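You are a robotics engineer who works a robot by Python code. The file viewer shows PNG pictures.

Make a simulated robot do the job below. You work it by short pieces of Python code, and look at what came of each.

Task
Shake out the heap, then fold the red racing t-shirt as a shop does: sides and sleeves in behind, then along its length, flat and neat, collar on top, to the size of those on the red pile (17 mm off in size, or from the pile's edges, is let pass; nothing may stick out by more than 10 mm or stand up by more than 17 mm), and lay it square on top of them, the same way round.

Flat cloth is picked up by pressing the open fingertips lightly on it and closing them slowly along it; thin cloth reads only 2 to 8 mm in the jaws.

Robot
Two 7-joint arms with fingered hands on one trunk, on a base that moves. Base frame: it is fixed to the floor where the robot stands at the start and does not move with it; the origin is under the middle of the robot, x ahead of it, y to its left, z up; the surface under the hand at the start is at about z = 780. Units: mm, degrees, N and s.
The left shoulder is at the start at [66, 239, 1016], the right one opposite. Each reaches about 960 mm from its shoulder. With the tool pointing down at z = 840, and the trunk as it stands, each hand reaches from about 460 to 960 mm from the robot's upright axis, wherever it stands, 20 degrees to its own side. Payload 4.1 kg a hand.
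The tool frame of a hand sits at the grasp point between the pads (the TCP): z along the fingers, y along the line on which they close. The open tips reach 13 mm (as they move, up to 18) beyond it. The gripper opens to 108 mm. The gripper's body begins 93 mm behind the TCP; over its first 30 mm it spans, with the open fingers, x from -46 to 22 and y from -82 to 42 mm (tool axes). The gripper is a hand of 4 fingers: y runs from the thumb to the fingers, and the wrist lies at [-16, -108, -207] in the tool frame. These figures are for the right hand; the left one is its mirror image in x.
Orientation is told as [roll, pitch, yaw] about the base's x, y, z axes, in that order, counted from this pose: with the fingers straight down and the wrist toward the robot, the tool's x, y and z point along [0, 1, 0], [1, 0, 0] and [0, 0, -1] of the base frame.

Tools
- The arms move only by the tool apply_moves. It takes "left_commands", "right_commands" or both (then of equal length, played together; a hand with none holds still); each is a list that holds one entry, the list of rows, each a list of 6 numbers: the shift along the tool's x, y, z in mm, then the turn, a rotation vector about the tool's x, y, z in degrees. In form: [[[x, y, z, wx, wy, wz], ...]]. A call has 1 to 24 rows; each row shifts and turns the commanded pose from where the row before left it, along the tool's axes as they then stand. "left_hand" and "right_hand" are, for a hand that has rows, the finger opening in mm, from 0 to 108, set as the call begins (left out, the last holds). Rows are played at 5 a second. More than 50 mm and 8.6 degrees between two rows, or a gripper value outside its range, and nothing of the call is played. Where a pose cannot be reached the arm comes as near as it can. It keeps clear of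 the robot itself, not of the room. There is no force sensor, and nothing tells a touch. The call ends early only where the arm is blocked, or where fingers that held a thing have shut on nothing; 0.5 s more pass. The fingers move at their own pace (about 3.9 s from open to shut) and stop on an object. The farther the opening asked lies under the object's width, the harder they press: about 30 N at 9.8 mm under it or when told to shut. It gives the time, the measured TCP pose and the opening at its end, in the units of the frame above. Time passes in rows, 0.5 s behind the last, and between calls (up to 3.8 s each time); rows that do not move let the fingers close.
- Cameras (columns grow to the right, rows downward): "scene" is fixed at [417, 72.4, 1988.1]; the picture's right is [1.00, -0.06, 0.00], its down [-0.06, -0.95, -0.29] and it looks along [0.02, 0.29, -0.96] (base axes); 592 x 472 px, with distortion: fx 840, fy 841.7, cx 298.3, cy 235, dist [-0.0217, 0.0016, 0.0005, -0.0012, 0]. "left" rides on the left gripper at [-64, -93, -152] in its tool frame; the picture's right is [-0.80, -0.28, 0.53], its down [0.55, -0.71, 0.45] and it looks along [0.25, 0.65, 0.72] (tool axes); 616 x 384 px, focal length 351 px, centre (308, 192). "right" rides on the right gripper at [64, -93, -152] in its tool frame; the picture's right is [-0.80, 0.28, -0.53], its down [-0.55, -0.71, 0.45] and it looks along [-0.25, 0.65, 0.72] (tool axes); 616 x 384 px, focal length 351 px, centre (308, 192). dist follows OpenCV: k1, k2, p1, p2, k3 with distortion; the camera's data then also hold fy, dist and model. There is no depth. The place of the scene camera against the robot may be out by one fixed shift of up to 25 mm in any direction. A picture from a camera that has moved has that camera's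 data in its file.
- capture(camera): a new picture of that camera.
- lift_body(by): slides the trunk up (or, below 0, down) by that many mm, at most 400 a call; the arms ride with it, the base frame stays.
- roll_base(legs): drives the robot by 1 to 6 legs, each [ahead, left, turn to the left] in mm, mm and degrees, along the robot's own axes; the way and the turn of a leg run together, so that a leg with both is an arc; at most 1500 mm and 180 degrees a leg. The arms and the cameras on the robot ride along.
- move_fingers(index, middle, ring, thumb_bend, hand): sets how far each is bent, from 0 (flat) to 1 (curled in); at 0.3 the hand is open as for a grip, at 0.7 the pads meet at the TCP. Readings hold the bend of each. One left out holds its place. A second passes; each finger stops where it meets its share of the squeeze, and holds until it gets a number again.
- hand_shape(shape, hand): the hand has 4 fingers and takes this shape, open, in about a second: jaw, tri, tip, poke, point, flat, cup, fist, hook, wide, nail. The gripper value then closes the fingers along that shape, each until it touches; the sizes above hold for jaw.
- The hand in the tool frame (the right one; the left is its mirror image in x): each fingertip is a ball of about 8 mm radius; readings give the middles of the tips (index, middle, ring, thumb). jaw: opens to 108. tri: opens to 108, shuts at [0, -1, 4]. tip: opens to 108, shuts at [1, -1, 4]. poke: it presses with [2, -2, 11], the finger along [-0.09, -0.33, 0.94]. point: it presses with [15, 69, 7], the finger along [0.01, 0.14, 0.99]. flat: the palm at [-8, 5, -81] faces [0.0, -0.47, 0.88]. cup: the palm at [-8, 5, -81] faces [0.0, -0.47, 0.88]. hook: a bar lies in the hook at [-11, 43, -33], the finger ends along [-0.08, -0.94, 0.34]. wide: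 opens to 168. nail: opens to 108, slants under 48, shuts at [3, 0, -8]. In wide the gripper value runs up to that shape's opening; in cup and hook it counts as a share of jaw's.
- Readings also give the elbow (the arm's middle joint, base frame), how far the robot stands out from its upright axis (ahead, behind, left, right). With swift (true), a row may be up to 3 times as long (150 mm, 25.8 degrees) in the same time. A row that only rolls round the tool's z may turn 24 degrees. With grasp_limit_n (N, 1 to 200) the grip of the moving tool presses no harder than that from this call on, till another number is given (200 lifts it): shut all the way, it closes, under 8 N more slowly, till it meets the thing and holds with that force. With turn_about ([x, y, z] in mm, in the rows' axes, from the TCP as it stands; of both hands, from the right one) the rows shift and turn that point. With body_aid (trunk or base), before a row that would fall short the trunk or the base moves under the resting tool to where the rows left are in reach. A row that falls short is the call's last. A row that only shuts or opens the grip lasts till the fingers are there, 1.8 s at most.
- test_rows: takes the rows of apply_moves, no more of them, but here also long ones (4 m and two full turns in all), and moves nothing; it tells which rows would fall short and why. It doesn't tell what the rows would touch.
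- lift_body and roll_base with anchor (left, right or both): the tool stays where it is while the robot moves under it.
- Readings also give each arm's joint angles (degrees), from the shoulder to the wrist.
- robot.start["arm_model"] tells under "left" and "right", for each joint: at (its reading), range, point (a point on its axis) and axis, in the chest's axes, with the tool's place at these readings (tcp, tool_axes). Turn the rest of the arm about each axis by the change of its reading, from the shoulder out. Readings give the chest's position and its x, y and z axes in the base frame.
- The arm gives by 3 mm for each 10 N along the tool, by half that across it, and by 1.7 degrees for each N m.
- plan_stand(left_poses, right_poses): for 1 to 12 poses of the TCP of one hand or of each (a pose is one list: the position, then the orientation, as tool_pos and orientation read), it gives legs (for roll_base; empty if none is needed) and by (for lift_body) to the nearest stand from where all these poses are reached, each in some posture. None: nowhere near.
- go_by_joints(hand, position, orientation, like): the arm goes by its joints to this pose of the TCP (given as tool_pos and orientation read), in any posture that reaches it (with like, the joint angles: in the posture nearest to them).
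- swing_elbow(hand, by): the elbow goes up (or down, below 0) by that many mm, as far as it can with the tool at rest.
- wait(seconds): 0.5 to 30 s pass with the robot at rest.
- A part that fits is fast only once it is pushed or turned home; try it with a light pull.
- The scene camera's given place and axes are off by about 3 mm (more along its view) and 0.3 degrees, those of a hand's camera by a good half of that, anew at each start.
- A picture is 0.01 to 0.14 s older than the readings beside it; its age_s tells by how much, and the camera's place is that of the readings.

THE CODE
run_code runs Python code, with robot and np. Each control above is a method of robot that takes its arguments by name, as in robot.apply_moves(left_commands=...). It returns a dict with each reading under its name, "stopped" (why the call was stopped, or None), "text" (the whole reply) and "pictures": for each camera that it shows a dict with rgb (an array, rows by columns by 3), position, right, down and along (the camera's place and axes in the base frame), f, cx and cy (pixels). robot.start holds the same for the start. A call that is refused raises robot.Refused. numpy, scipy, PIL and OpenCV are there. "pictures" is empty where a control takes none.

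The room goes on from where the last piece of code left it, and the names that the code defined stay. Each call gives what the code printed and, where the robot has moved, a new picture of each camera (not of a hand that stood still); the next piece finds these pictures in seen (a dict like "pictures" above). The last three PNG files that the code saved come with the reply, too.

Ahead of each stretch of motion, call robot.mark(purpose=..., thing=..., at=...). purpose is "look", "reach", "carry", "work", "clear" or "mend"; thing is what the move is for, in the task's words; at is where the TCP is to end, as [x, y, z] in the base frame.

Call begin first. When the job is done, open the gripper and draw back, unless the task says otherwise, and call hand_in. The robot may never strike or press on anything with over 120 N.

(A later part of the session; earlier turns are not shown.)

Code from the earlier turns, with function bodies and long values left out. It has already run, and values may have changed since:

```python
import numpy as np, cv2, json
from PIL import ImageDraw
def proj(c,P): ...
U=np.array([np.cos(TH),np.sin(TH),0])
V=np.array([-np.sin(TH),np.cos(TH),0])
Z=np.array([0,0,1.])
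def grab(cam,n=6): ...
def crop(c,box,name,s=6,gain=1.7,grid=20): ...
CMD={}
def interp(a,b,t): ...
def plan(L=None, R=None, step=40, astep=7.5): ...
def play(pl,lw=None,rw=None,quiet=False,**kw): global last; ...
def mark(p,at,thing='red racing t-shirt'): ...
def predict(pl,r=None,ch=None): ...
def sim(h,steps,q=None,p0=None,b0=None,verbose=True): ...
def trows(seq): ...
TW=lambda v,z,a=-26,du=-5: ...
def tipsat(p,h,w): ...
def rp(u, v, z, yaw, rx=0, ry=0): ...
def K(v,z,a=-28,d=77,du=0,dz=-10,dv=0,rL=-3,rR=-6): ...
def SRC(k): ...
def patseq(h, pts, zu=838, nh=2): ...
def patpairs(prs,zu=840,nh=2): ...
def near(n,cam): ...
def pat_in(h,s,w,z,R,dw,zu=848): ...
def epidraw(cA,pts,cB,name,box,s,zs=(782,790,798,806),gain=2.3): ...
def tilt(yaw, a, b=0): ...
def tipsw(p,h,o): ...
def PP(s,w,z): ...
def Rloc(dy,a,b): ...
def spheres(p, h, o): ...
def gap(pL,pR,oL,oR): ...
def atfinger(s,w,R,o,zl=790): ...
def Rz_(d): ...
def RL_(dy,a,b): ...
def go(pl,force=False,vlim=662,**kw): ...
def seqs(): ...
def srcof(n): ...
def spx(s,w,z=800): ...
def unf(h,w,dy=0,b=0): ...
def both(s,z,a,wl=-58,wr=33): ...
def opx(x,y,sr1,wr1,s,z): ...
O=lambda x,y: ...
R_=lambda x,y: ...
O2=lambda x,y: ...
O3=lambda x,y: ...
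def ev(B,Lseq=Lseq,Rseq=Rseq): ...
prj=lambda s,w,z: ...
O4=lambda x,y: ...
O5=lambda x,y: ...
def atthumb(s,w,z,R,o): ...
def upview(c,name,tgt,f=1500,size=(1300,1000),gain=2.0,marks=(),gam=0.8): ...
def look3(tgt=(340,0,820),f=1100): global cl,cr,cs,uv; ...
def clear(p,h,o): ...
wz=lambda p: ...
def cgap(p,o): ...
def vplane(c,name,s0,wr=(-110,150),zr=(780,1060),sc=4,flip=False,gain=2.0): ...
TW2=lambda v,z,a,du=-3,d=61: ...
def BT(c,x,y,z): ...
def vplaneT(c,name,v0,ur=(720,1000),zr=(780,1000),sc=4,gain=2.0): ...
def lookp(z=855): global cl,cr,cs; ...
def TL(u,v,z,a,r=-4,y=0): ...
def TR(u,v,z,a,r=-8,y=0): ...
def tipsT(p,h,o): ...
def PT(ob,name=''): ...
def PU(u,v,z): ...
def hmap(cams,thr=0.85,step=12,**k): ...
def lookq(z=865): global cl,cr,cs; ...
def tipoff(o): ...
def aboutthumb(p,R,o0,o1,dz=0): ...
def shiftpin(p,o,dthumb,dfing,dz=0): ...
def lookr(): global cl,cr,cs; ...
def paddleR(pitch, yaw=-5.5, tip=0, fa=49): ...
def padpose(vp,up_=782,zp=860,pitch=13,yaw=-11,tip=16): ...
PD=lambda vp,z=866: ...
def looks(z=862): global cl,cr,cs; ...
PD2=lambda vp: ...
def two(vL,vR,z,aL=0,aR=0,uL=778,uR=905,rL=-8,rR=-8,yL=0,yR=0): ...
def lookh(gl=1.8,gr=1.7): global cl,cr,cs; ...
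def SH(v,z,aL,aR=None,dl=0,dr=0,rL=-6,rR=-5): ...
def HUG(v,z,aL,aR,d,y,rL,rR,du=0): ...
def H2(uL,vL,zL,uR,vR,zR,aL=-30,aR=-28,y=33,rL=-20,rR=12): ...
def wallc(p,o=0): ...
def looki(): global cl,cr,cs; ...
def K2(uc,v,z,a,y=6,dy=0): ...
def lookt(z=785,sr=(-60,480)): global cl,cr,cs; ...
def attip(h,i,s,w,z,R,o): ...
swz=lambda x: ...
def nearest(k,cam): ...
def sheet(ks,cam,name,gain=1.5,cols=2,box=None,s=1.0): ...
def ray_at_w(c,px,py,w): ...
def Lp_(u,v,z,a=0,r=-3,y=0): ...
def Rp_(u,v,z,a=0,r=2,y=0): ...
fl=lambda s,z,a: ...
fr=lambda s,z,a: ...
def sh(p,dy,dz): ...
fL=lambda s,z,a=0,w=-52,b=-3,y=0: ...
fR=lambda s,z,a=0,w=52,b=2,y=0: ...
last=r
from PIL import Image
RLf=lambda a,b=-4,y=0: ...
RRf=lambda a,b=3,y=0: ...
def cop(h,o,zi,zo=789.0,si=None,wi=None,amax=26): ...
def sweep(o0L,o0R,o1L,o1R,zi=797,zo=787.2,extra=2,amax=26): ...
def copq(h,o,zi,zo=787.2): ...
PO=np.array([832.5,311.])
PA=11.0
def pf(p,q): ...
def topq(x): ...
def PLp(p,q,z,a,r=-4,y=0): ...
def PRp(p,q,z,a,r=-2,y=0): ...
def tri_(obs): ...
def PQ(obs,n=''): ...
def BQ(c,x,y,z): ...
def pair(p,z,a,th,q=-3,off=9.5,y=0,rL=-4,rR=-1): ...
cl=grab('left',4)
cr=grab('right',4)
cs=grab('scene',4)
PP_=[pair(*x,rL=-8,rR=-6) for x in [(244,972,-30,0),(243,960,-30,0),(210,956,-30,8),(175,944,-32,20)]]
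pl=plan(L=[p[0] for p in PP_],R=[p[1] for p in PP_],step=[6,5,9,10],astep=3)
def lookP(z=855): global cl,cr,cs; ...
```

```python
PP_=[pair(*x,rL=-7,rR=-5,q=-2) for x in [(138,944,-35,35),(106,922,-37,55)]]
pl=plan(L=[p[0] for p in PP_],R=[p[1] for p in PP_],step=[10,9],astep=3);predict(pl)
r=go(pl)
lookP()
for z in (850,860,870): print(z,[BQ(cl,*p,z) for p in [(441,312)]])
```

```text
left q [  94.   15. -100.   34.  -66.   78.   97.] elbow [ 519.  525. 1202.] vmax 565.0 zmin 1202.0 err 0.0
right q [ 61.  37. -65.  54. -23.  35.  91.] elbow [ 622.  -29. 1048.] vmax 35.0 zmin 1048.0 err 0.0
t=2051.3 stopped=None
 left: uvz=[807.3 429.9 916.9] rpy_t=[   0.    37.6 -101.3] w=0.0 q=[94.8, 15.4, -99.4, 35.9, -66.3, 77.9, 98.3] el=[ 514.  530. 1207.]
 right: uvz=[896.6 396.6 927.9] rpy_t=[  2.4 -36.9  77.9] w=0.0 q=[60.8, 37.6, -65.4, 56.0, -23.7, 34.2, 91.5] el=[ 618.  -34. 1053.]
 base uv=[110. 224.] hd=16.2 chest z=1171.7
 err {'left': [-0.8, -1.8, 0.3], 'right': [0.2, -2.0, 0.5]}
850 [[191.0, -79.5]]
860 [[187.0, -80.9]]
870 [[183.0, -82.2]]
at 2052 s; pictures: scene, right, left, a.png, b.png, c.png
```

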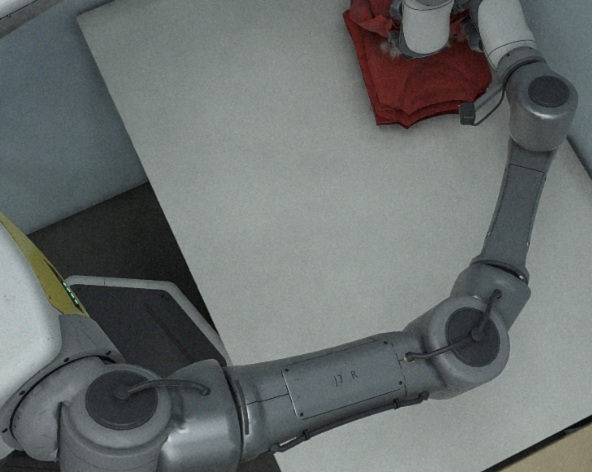

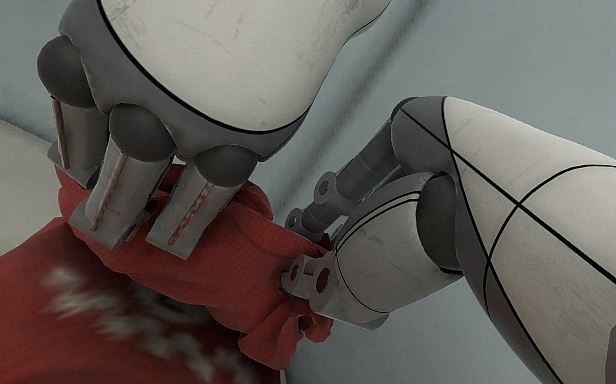

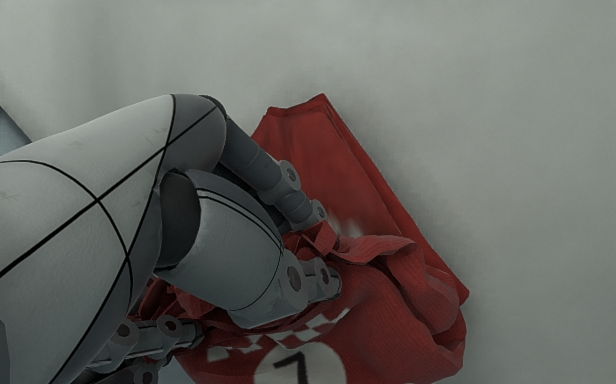

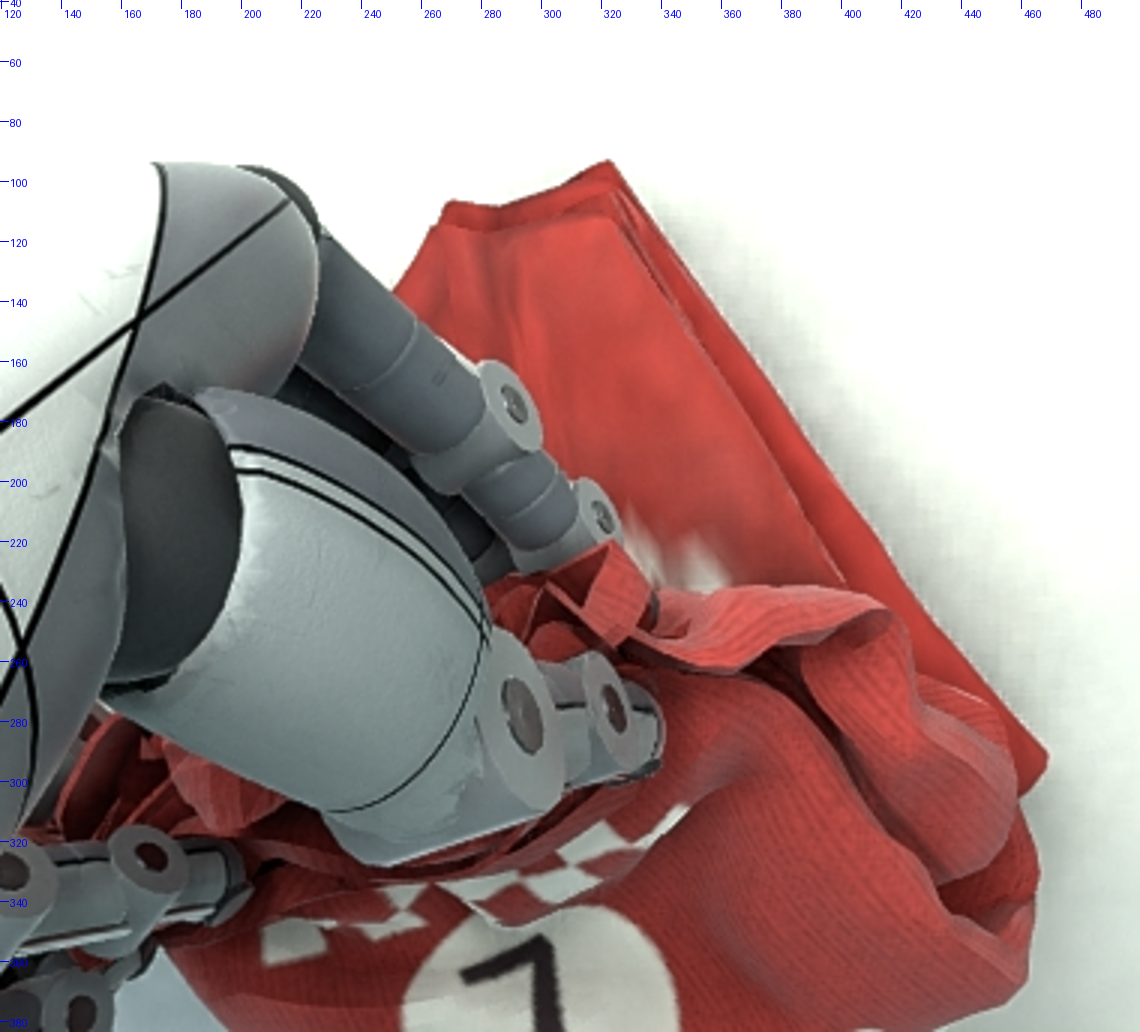

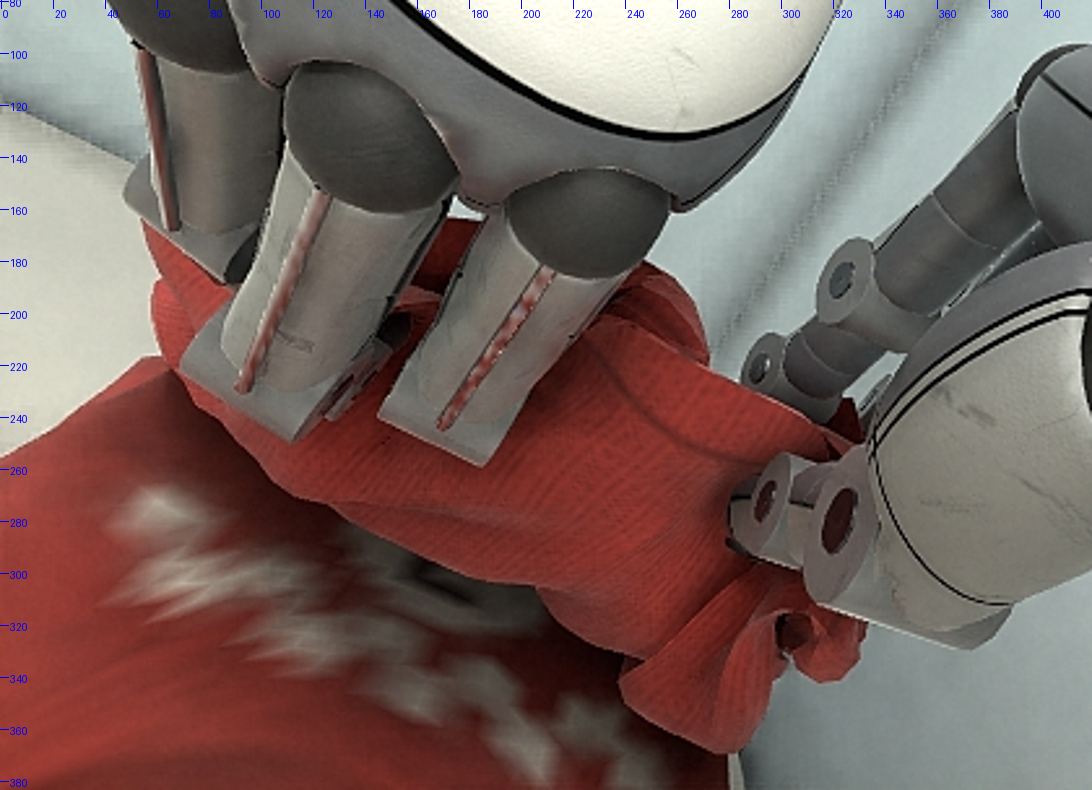

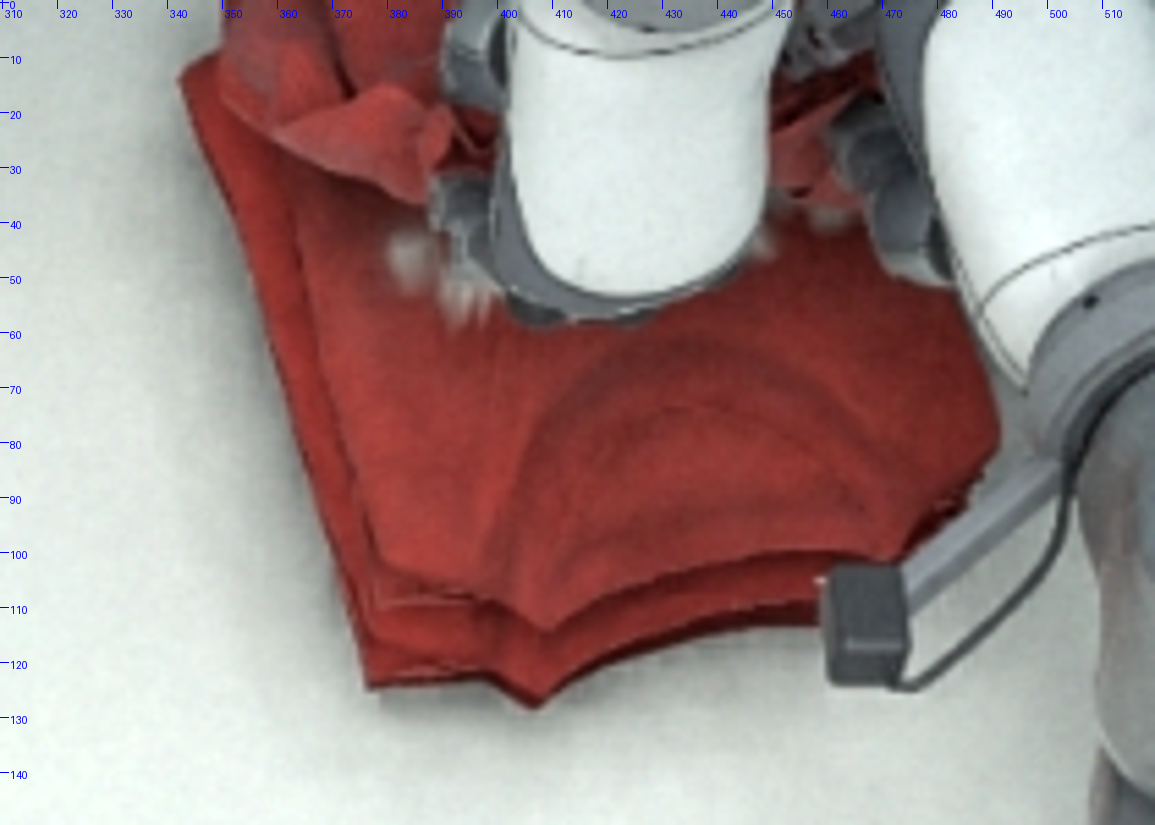

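```python
for z in (850,860,870,880): print(z,[BQ(cl,*p,z) for p in [(460,370),(465,330),(452,282),(415,245),(425,382),(200,382),(178,358)]])
PQ([(cl,447,274),(cs,350,17)],'kink');PQ([(cl,414,243),(cs,360,24)],'hem half edge')
for z in (845,860,875): print(z,BQ(cr,281,368,z),BQ(cr,296,345,z),BQ(cr,238,345,z),'pile far edge',BQ(cr,280,378,838))
```

```text
850 [[230.2, -68.2], [208.4, -86.0], [177.2, -96.8], [144.3, -90.5], [227.4, -43.3], [151.0, 116.2], [125.1, 122.6]]
860 [[224.6, -70.0], [203.7, -87.1], [173.8, -97.4], [142.2, -91.3], [222.0, -46.1], [148.6, 106.9], [123.8, 113.0]]
870 [[219.0, -71.8], [199.0, -88.1], [170.4, -98.0], [140.1, -92.2], [216.5, -48.9], [146.2, 97.5], [122.5, 103.4]]
880 [[213.4, -73.6], [194.3, -89.2], [166.9, -98.6], [138.0, -93.1], [211.0, -51.7], [143.9, 88.2], [121.2, 93.8]]
kink [167.0, -97.9, 863.1] [[0.2, 0.0], [0.4, -0.3]]
hem half edge [133.2, -94.3, 896.6] [[-0.8, 0.2], [0.2, -0.5]]
845 [124.3, 88.4] [155.2, 102.9] [126.1, 54.6] pile far edge [124.0, 92.2]
860 [104.9, 78.0] [132.6, 91.0] [106.5, 47.6] pile far edge [124.0, 92.2]
875 [85.4, 67.6] [110.0, 79.1] [86.8, 40.6] pile far edge [124.0, 92.2]
at 2052 s; pictures: none, as the robot has not moved
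```

```python
PP_=[pair(*x,rL=-5,rR=-4,q=-1) for x in [(93,898,-38,72),(87,873,-38,88)]]
pl=plan(L=[p[0] for p in PP_],R=[p[1] for p in PP_],step=[8,7],astep=3);predict(pl);print([wz(p) for p in PP_[-1]])
r=go(pl)
lookP()
def orthoP(c,name,z=860,pr=(-40,260),qr=(-130,130),s=3.6,grid=20,gain=1.8):
    ps=np.arange(pr[1],pr[0],-1/s);qs=np.arange(qr[0],qr[1],1/s);Qg,Pg=np.meshgrid(qs,ps);a=np.radians(PA)
    Ug=PO[0]+Pg*np.sin(a)+Qg*np.cos(a);Vg=PO[1]+Pg*np.cos(a)-Qg*np.sin(a)
    X=Ug[...,None]*U+Vg[...,None]*V+z*Z
    px=proj(c,X.reshape(-1,3)).reshape(*Ug.shape,2).astype(np.float32)
    raw=cv2.remap(c['rgb'],px[...,0],px[...,1],cv2.INTER_CUBIC)
    I=Image.fromarray(np.clip(raw*gain,0,255).astype(np.uint8));d=ImageDraw.Draw(I,'RGBA')
    for q in range(-120,qr[1],grid): x=(q-qr[0])*s;d.line([(x,0),(x,I.height)],fill=(0,255,255,45));d.text((x+2,2),str(q),fill=(0,0,255))
    for p in range(pr[0],pr[1],grid): y=(pr[1]-p)*s;d.line([(0,y),(I.width,y)],fill=(0,255,255,45));d.text((2,y+2),str(p),fill=(0,0,255))
    o=[(-50,2),(-88,34),(-82,222),(86,222),(88,24),(45,-1),(0,12),(-50,2)]
    d.line([((q-qr[0])*s,(pr[1]-p)*s) for q,p in o],fill=(0,255,0,200))
    if name: I.save(name)
    return raw
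orthoP(cl,'b.png',z=868);orthoP(cs,'c.png',z=860)
```

```text
left q [  91.    9. -101.   26.  -66.   79.   96.] elbow [ 521.  492. 1167.] vmax 519.0 zmin 1167.0 err 0.0
right q [ 56.  34. -63.  50. -21.  39.  84.] elbow [ 608.  -29. 1015.] vmax -29.0 zmin 1015.0 err 0.0
[1101, 970]
t=2054.4 stopped=None
 left: uvz=[805.5 412.9 872.8] rpy_t=[  -2.7   38.  -102.1] w=0.0 q=[91.3, 8.9, -100.7, 27.3, -66.3, 78.5, 96.7] el=[ 517.  495. 1171.]
 right: uvz=[893.6 376.7 874.2] rpy_t=[  3.9 -37.7  77.4] w=0.0 q=[55.7, 35.3, -63.0, 51.6, -21.5, 38.1, 84.4] el=[ 604.  -34. 1019.]
 base uv=[110. 224.] hd=16.2 chest z=1171.7
 err {'left': [-0.2, -1.6, 0.1], 'right': [0.2, -1.4, 0.9]}
at 2054 s; pictures: scene, right, left, a.png, b.png, c.png
```

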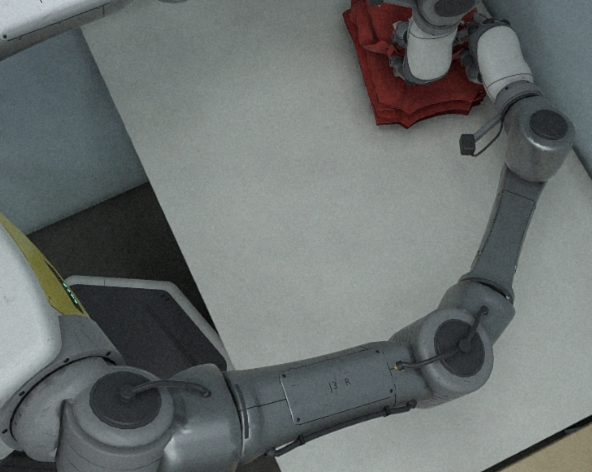

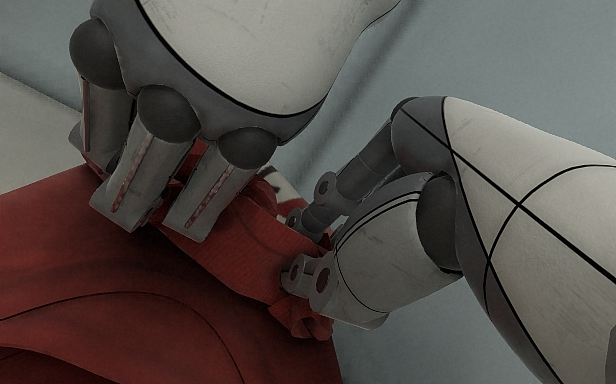

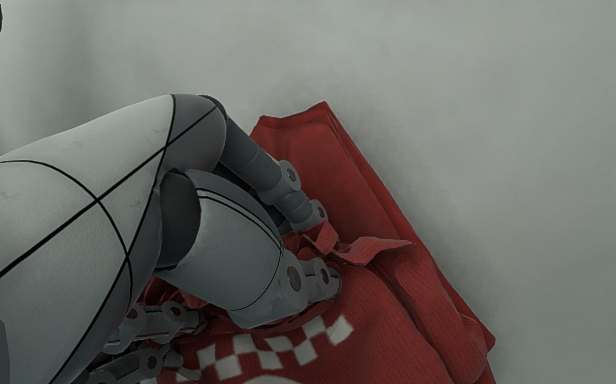

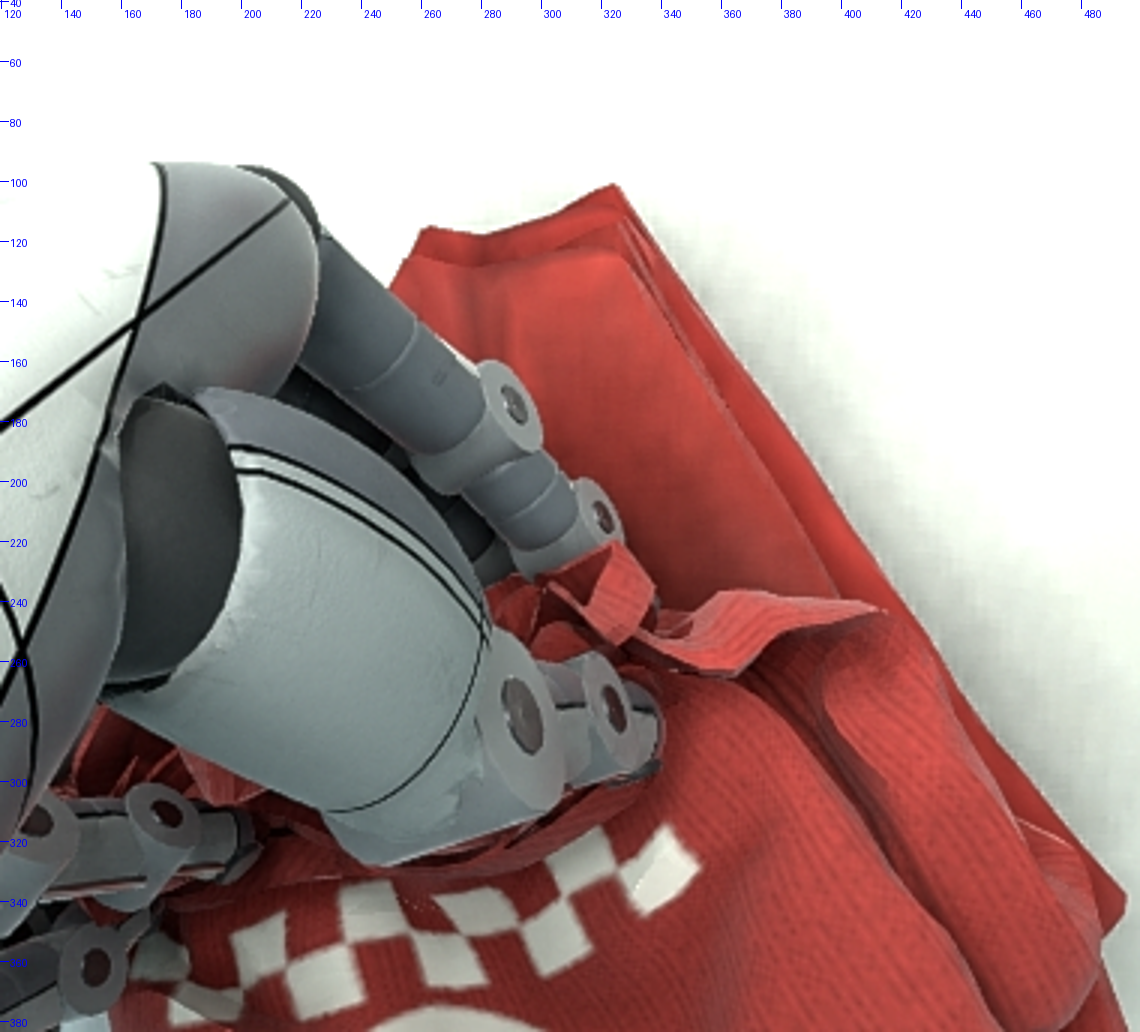

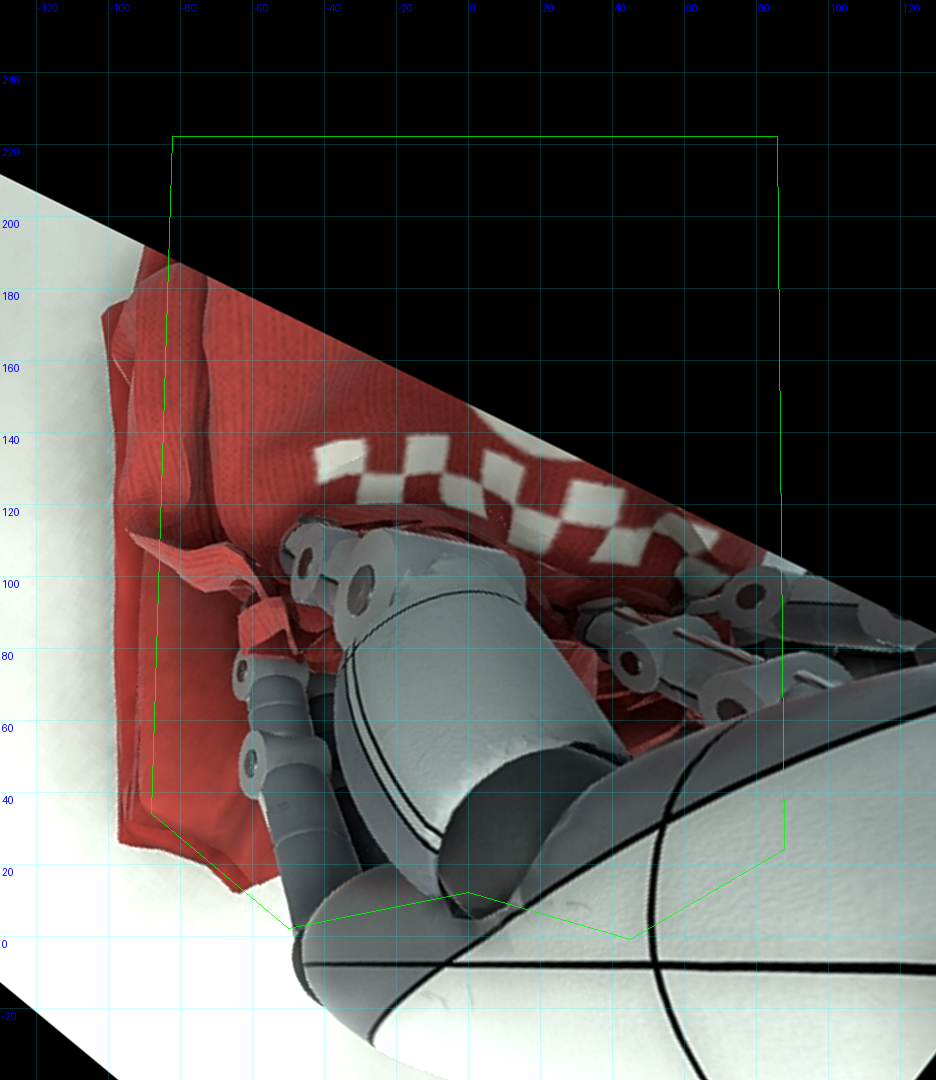

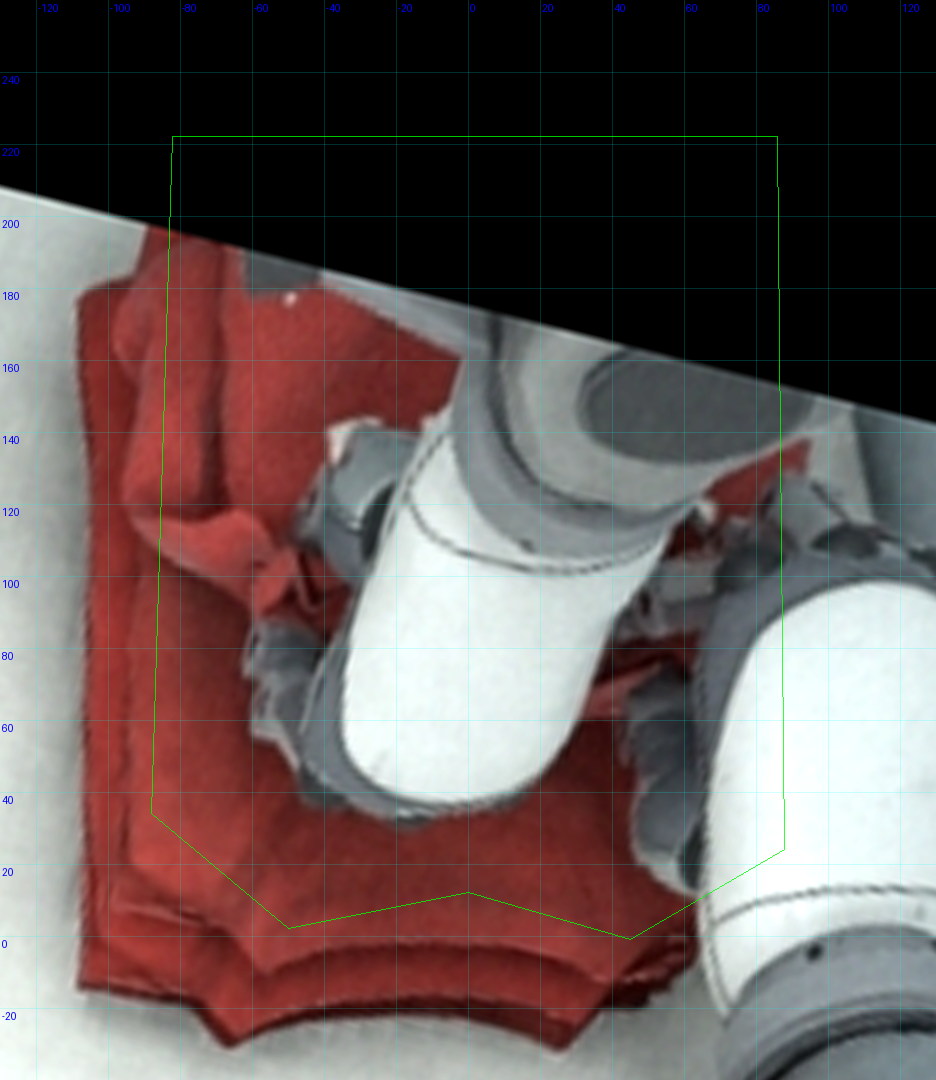

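```python
F=(PLp(86,-48,869,-36,-4),PRp(79,44,870,-36,-3))
SEQ=[(3,872,-30),(6,874,-24),(9,876,-17),(13,877,-10),(20,877,-4),(28,876,1),(37,875,4),(46,874,6),(56,873,7),(67,872,8),(78,871,8),(89,871,8),(99,871,8),(106,880,8),(108,900,6)]
Lw=[PLp(86-d,-48,z,a,-4) for d,z,a in SEQ];Rw=[PRp(79-d,44,z,a,-3) for d,z,a in SEQ]
print(gap(*F,0,0),min(gap(a,b,30,30)[0] for a,b in zip(Lw,Rw)))
for h,Wp,f in (('left',Lw,F[0]),('right',Rw,F[1])):
    q_,res=sim(h,[(f,None)]+[(p,None) for p in Wp],verbose=False);print(h,[(round(float(e_),1),round(float(v)),round(float(m))) for e_,v,m in res])
def tipsP(p,h,o):
    t=np.array([[9,8+o*53/108,4],[-10,8+o*54/108,4],[-28,8+o*54/108,0],[1-8*o/108,-9-o*52/108,3-o/108]],float)
    if h=='left': t[:,0]*=-1
    return [[round(v) for v in topq(p[0]+p[1]@x)] for x in t]
for i in (0,3,6,10): print(tipsP(Lw[i],'left',min(30,5.5*(i+1))),tipsP(Rw[i],'right',min(30,5.5*(i+1))))
```

```text
(18, 28, 27) 18
left [(0.0, 478, 18), (0.0, 500, 22), (0.0, 520, 24), (0.0, 539, 26), (0.0, 554, 27), (0.0, 562, 28), (0.0, 567, 28), (0.0, 568, 28), (0.0, 568, 29), (0.0, 567, 29), (0.0, 566, 30), (0.0, 563, 31), (0.0, 560, 32), (0.0, 557, 33), (0.0, 558, 35), (0.0, 559, 36)]
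right [(0.0, -22, 47), (0.0, -26, 49), (0.0, -26, 50), (0.0, -19, 50), (0.0, -6, 49), (0.0, 5, 49), (0.0, 14, 48), (0.0, 16, 46), (0.0, 15, 44), (0.0, 8, 43), (0.0, 2, 43), (0.0, -9, 43), (0.0, -20, 43), (0.0, -29, 43), (0.0, -37, 43), (0.0, -49, 44)]
[[76, -57, 863], [76, -38, 863], [74, -20, 866], [94, -49, 875]] [[87, 35, 874], [87, 54, 874], [86, 72, 876], [67, 43, 864]]
[[55, -57, 869], [55, -38, 870], [54, -20, 874], [93, -47, 878]] [[85, 35, 876], [85, 54, 877], [85, 72, 881], [47, 45, 871]]
[[26, -57, 872], [26, -38, 873], [26, -20, 879], [72, -46, 871]] [[64, 35, 869], [65, 54, 870], [65, 72, 876], [18, 45, 874]]
[[-15, -57, 869], [-15, -38, 871], [-15, -20, 876], [31, -46, 866]] [[23, 36, 864], [23, 54, 865], [24, 72, 870], [-23, 45, 871]]
at 2054 s; pictures: none, as the robot has not moved
```

```python
go(plan(L=[F[0]],R=[F[1]],step=4),quiet=True)
mark('clear',Rw[-1])
r=go({'left':Lw[:8],'right':Rw[:8]},lw=30,rw=30)
lookP();orthoP(cs,'c.png',z=860);
```

```text
t=2058.9 stopped=None
 left: uvz=[792.8 359.4 874.8] rpy_t=[   5.3   -5.2 -101.3] w=20.9 q=[77.4, 19.3, -79.1, 36.1, -47.2, 73.3, 80.1] el=[ 493.  584. 1109.]
 right: uvz=[882.3 333.8 875.2] rpy_t=[-3.9  5.3 78.7] w=23.4 q=[85.7, 39.4, -103.9, 54.2, -44.2, 40.7, 127.5] el=[ 647.    8. 1192.]
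 base uv=[110. 224.] hd=16.2 chest z=1171.7
 err {'left': [-0.3, -0.0, 0.8], 'right': [0.3, -1.2, 1.2]}
at 2060 s; pictures: scene, right, left, a.png, b.png, c.png
```

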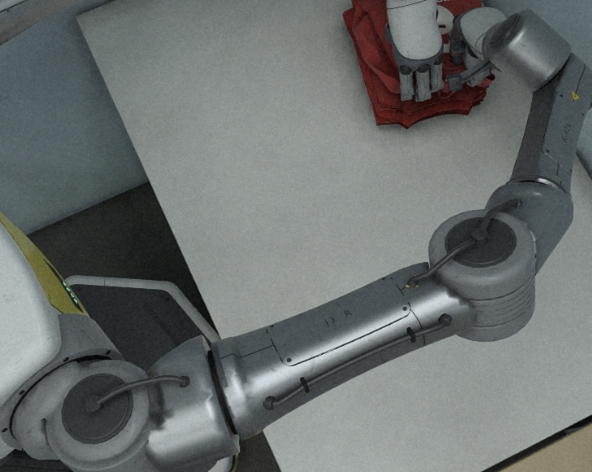

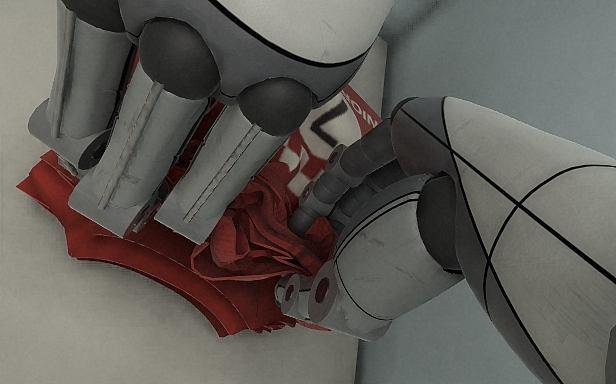

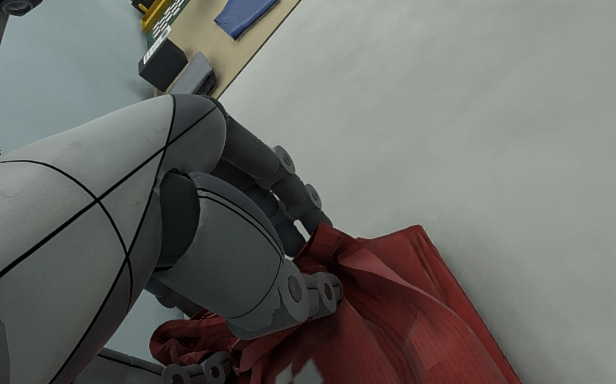

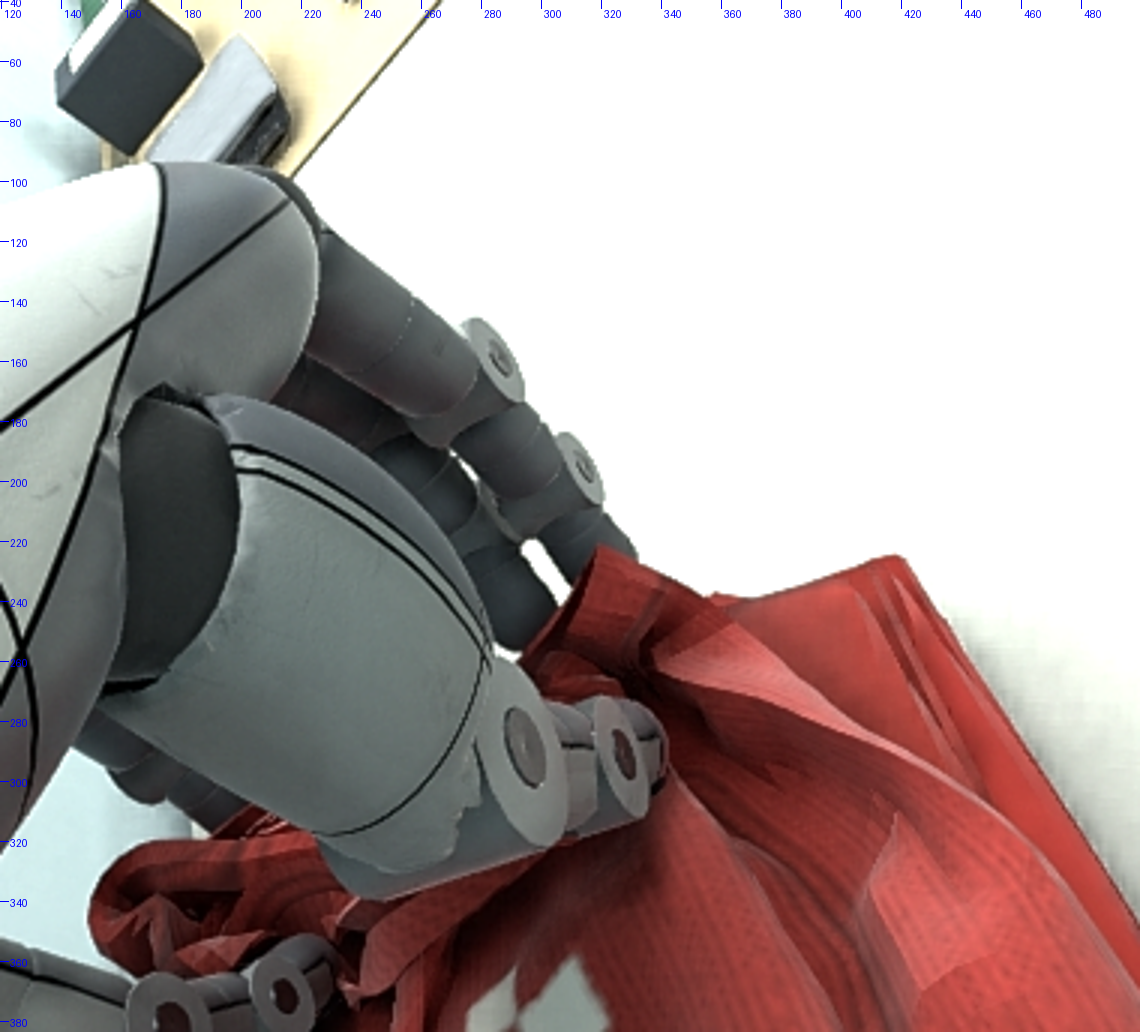

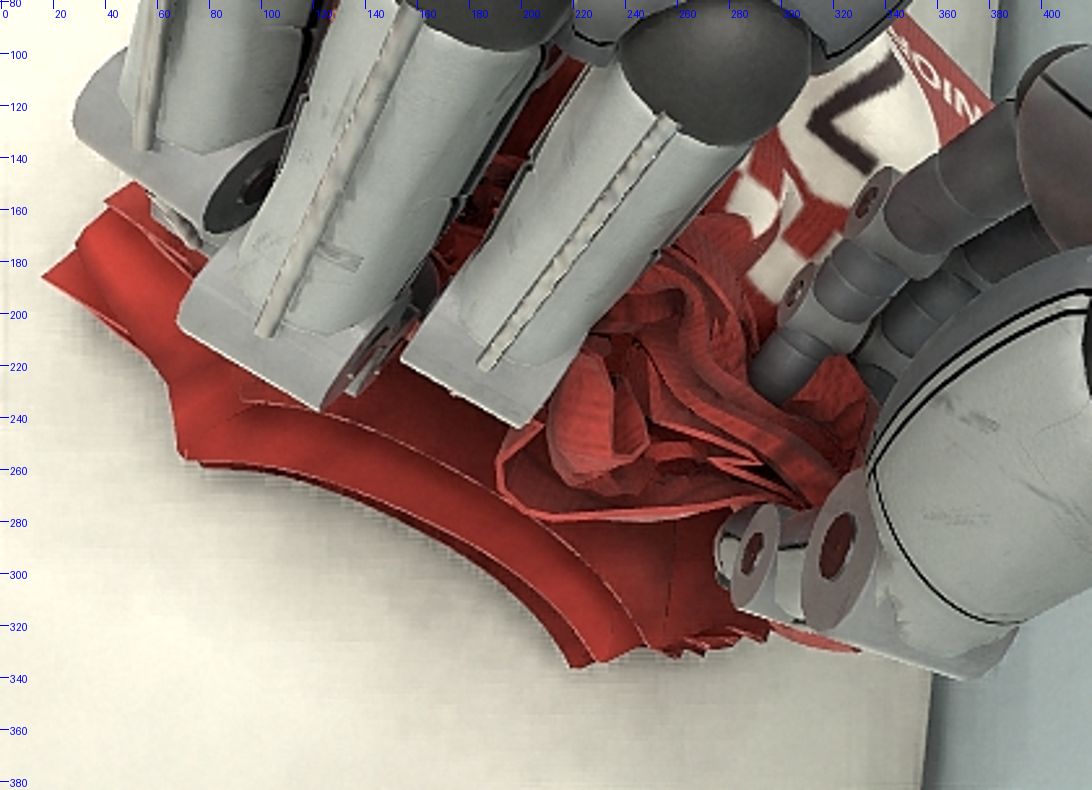

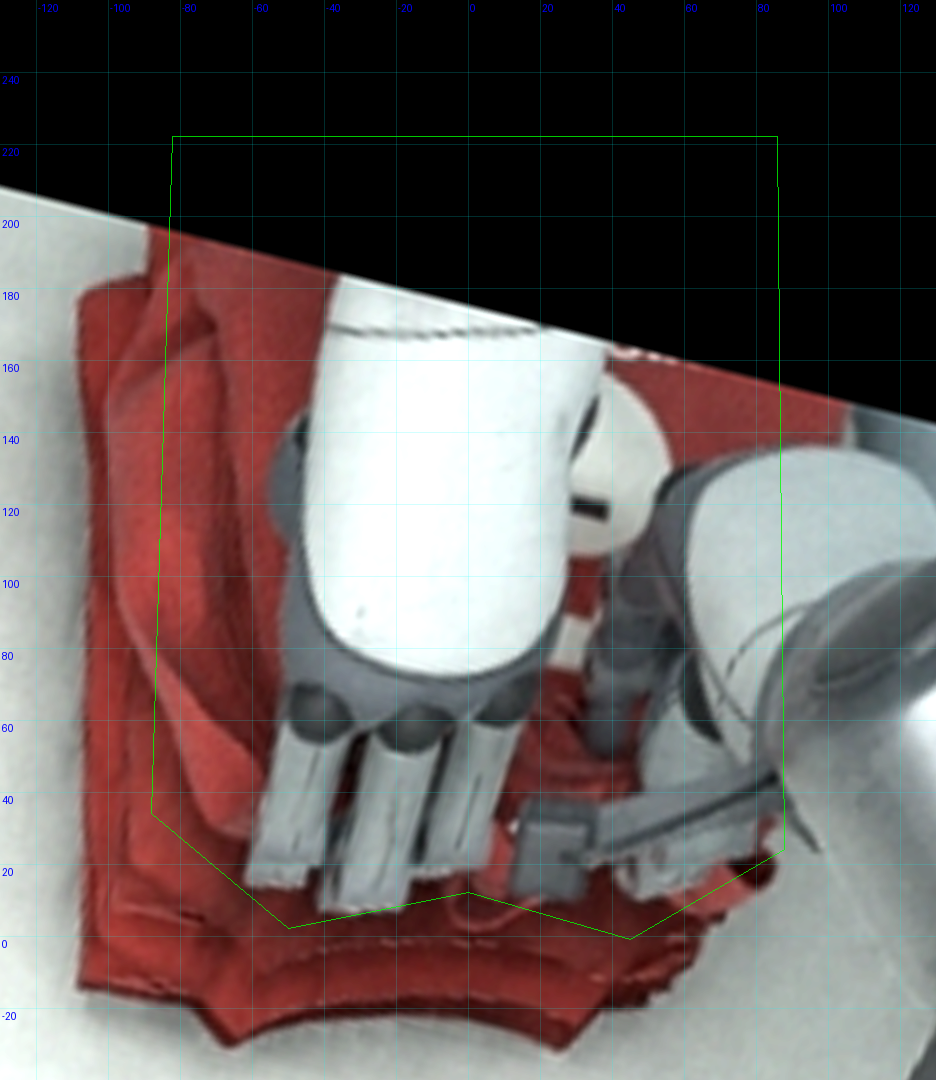

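```python
for z in (855,865,875): print(z,'fold',[BQ(cr,*p,z) for p in [(349,86),(365,101),(381,118)]],'7',BQ(cr,325,125,z),'hem',[BQ(cr,*p,z) for p in [(192,265),(205,277),(250,279),(300,274)]])
PQ([(cr,338,144),(cs,440,37)],'7 corner?')
crop(cr,(170,70,400,340),'a.png',s=4.4,gain=2.1);orthoP(cr,'b.png',z=868);crop(cl,(130,200,520,384),'c.png',s=3.4,gain=2.1)
print(last['left_bend'],last['right_bend']) if isinstance(last,dict) else None
```

```text
855 fold [[204.4, 33.1], [204.0, 52.3], [201.5, 72.9]] 7 [147.8, 28.8] hem [[7.7, -2.1], [5.9, 6.5], [17.0, 28.2], [35.3, 54.8]]
865 fold [[190.1, 29.5], [189.7, 47.5], [187.3, 66.9]] 7 [136.7, 25.4] hem [[4.6, -3.8], [2.9, 4.3], [13.4, 24.8], [30.6, 49.9]]
875 fold [[175.7, 25.8], [175.4, 42.8], [173.1, 61.0]] 7 [125.6, 22.0] hem [[1.4, -5.4], [-0.2, 2.2], [9.7, 21.5], [25.9, 45.0]]
7 corner? [70.6, 11.5, 920.4] [[-7.7, -6.1], [3.8, -1.1]]
[0.61, 0.62, 0.65, 0.63] [0.58, 0.6, 0.63, 0.64]
at 2060 s; pictures: a.png, b.png, c.png
```

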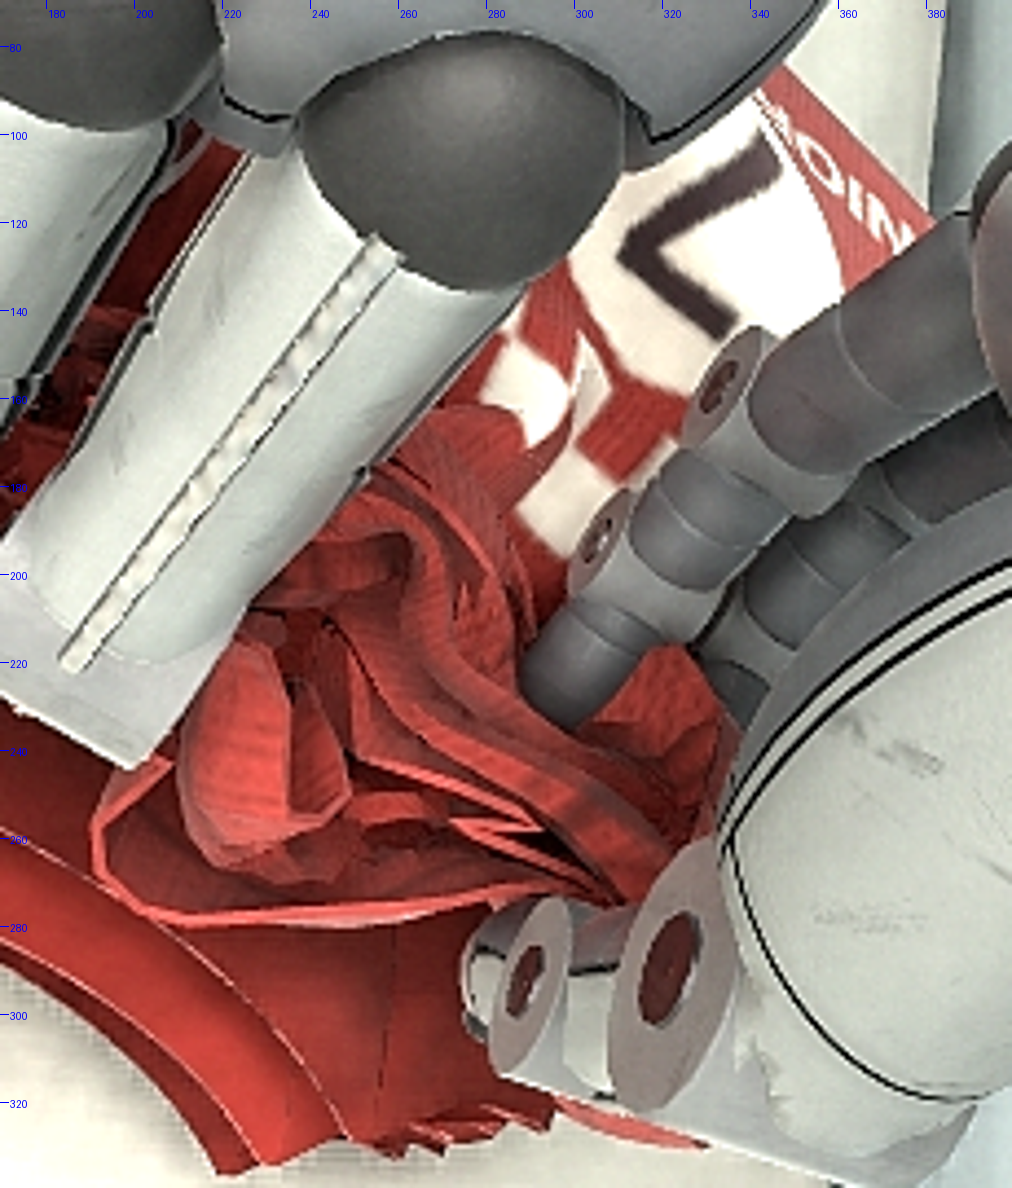

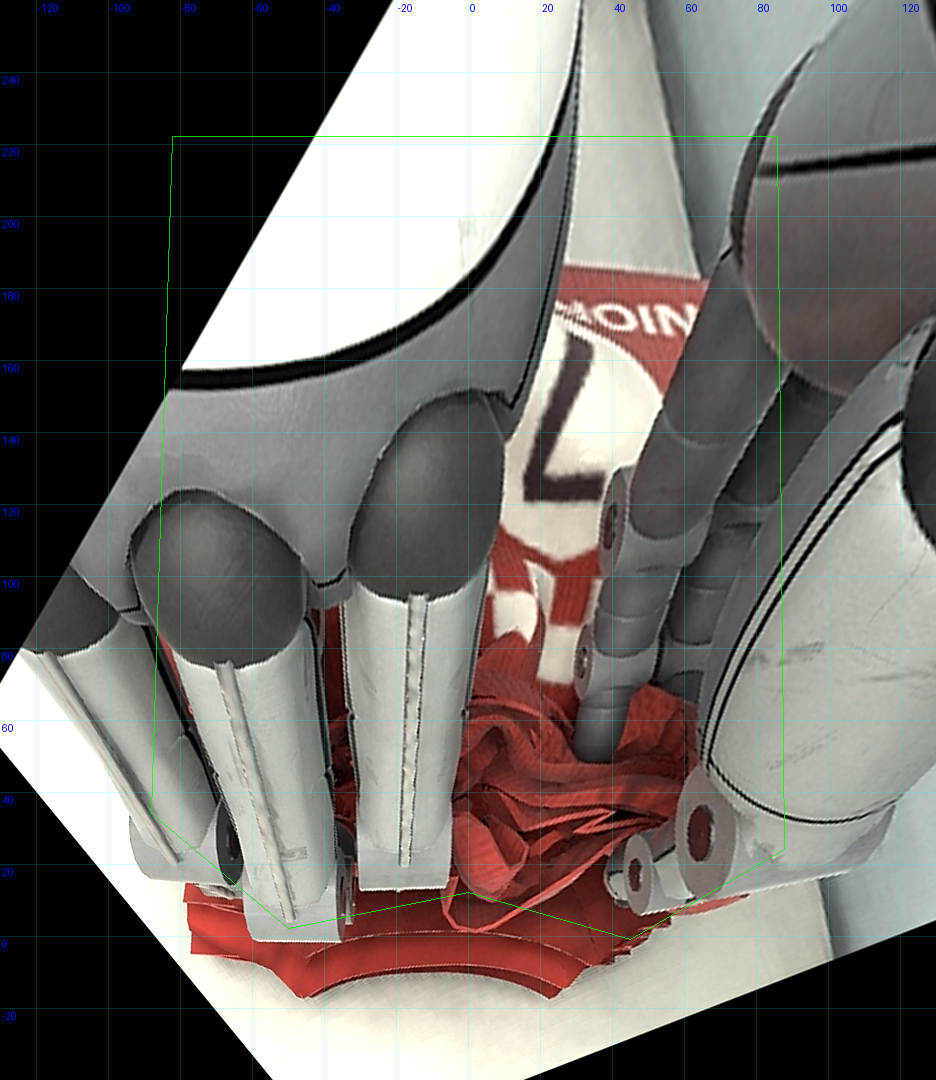

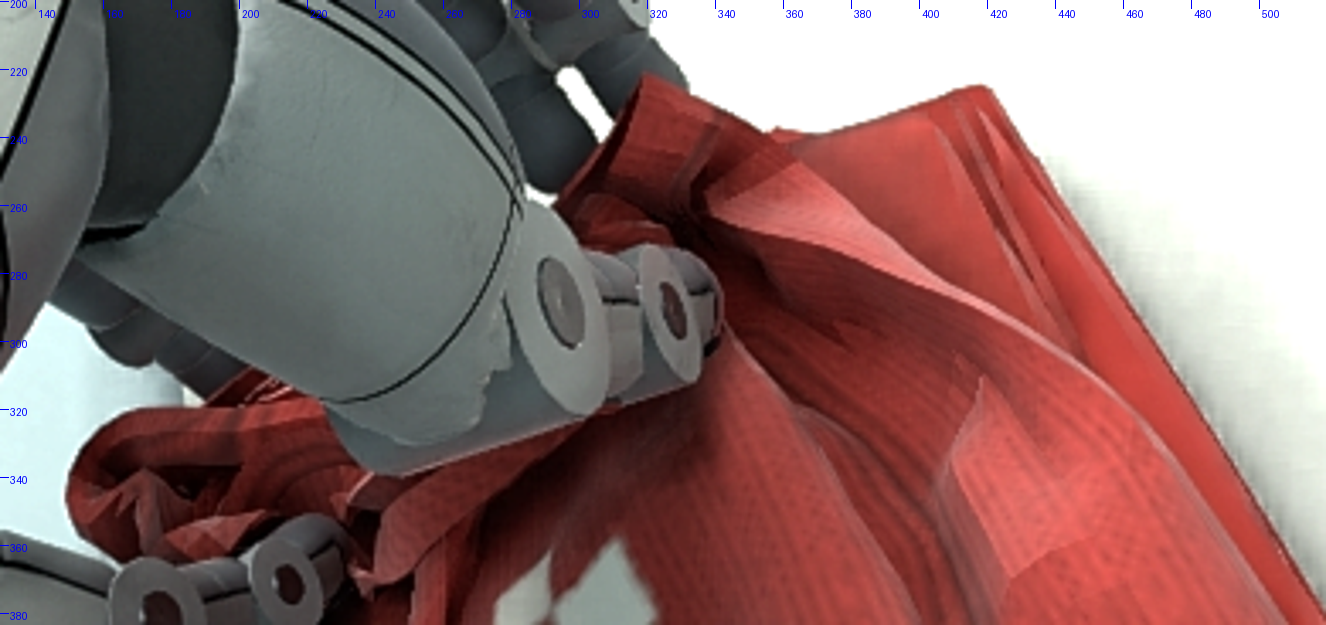

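```python
G=(PLp(43,-48,867,-12,-4),PRp(37,45,866,-12,-3))
print(tipsP(G[0],'left',22),tipsP(G[1],'right',24),gap(*G,22,24))
mark('mend',pair(87,873,-38,88)[1],thing='red racing t-shirt')
r=go(plan(L=[G[0]],R=[G[1]],step=3,astep=4),quiet=True)
G2=(PLp(49,-48,867,-14,-4),PRp(43,45,866,-14,-3))
pl={h:[interp(CMD[h],G2[i],min(1,(j+1)/4)) for j in range(9)] for i,h in enumerate(('left','right'))}
r=play(pl,lw=0,rw=0)
PP_=[(PLp(56,-48,886,-16,-4),PRp(50,45,886,-16,-3)),(PLp(76,-48,912,-20,-5),PRp(70,45,914,-20,-4))]
r=go(plan(L=[p[0] for p in PP_],R=[p[1] for p in PP_],step=[7,9]))
lookP()
```

```text
[[26, -57, 859], [25, -38, 859], [24, -20, 864], [63, -47, 868]] [[57, 36, 866], [57, 55, 866], [56, 73, 871], [18, 46, 859]] (19, 28, 27)
t=2064.4 stopped=None
 left: uvz=[794.3 368.4 867.8] rpy_t=[   1.4   14.3 -100.9] w=6.1 q=[84.8, 15.9, -88.9, 35.3, -56.6, 73.1, 90.8] el=[ 508.  550. 1147.]
 right: uvz=[885.  342.8 866.8] rpy_t=[ -0.2 -14.3  79.1] w=13.0 q=[70.8, 43.1, -85.9, 57.3, -34.3, 34.5, 108.7] el=[ 634.  -45. 1116.]
 base uv=[110. 224.] hd=16.2 chest z=1171.7
 err {'left': [-0.4, 0.1, 0.8], 'right': [0.1, -1.8, 0.8]}
t=2067.6 stopped=None
 left: uvz=[799.7 395.8 912.5] rpy_t=[   1.    20.6 -101. ] w=2.2 q=[89.8, 18.2, -90.8, 37.1, -59.0, 76.6, 93.6] el=[ 509.  556. 1184.]
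 right: uvz=[889.9 370.  915. ] rpy_t=[ -0.2 -20.3  79. ] w=11.2 q=[71.6, 43.1, -81.9, 58.7, -32.2, 33.5, 108.0] el=[ 635.  -42. 1123.]
 base uv=[110. 224.] hd=16.2 chest z=1171.6
 err {'left': [-0.2, 1.0, 0.5], 'right': [-0.1, -1.1, 1.0]}
at 2068 s; pictures: scene, right, left, a.png, b.png, c.png
```

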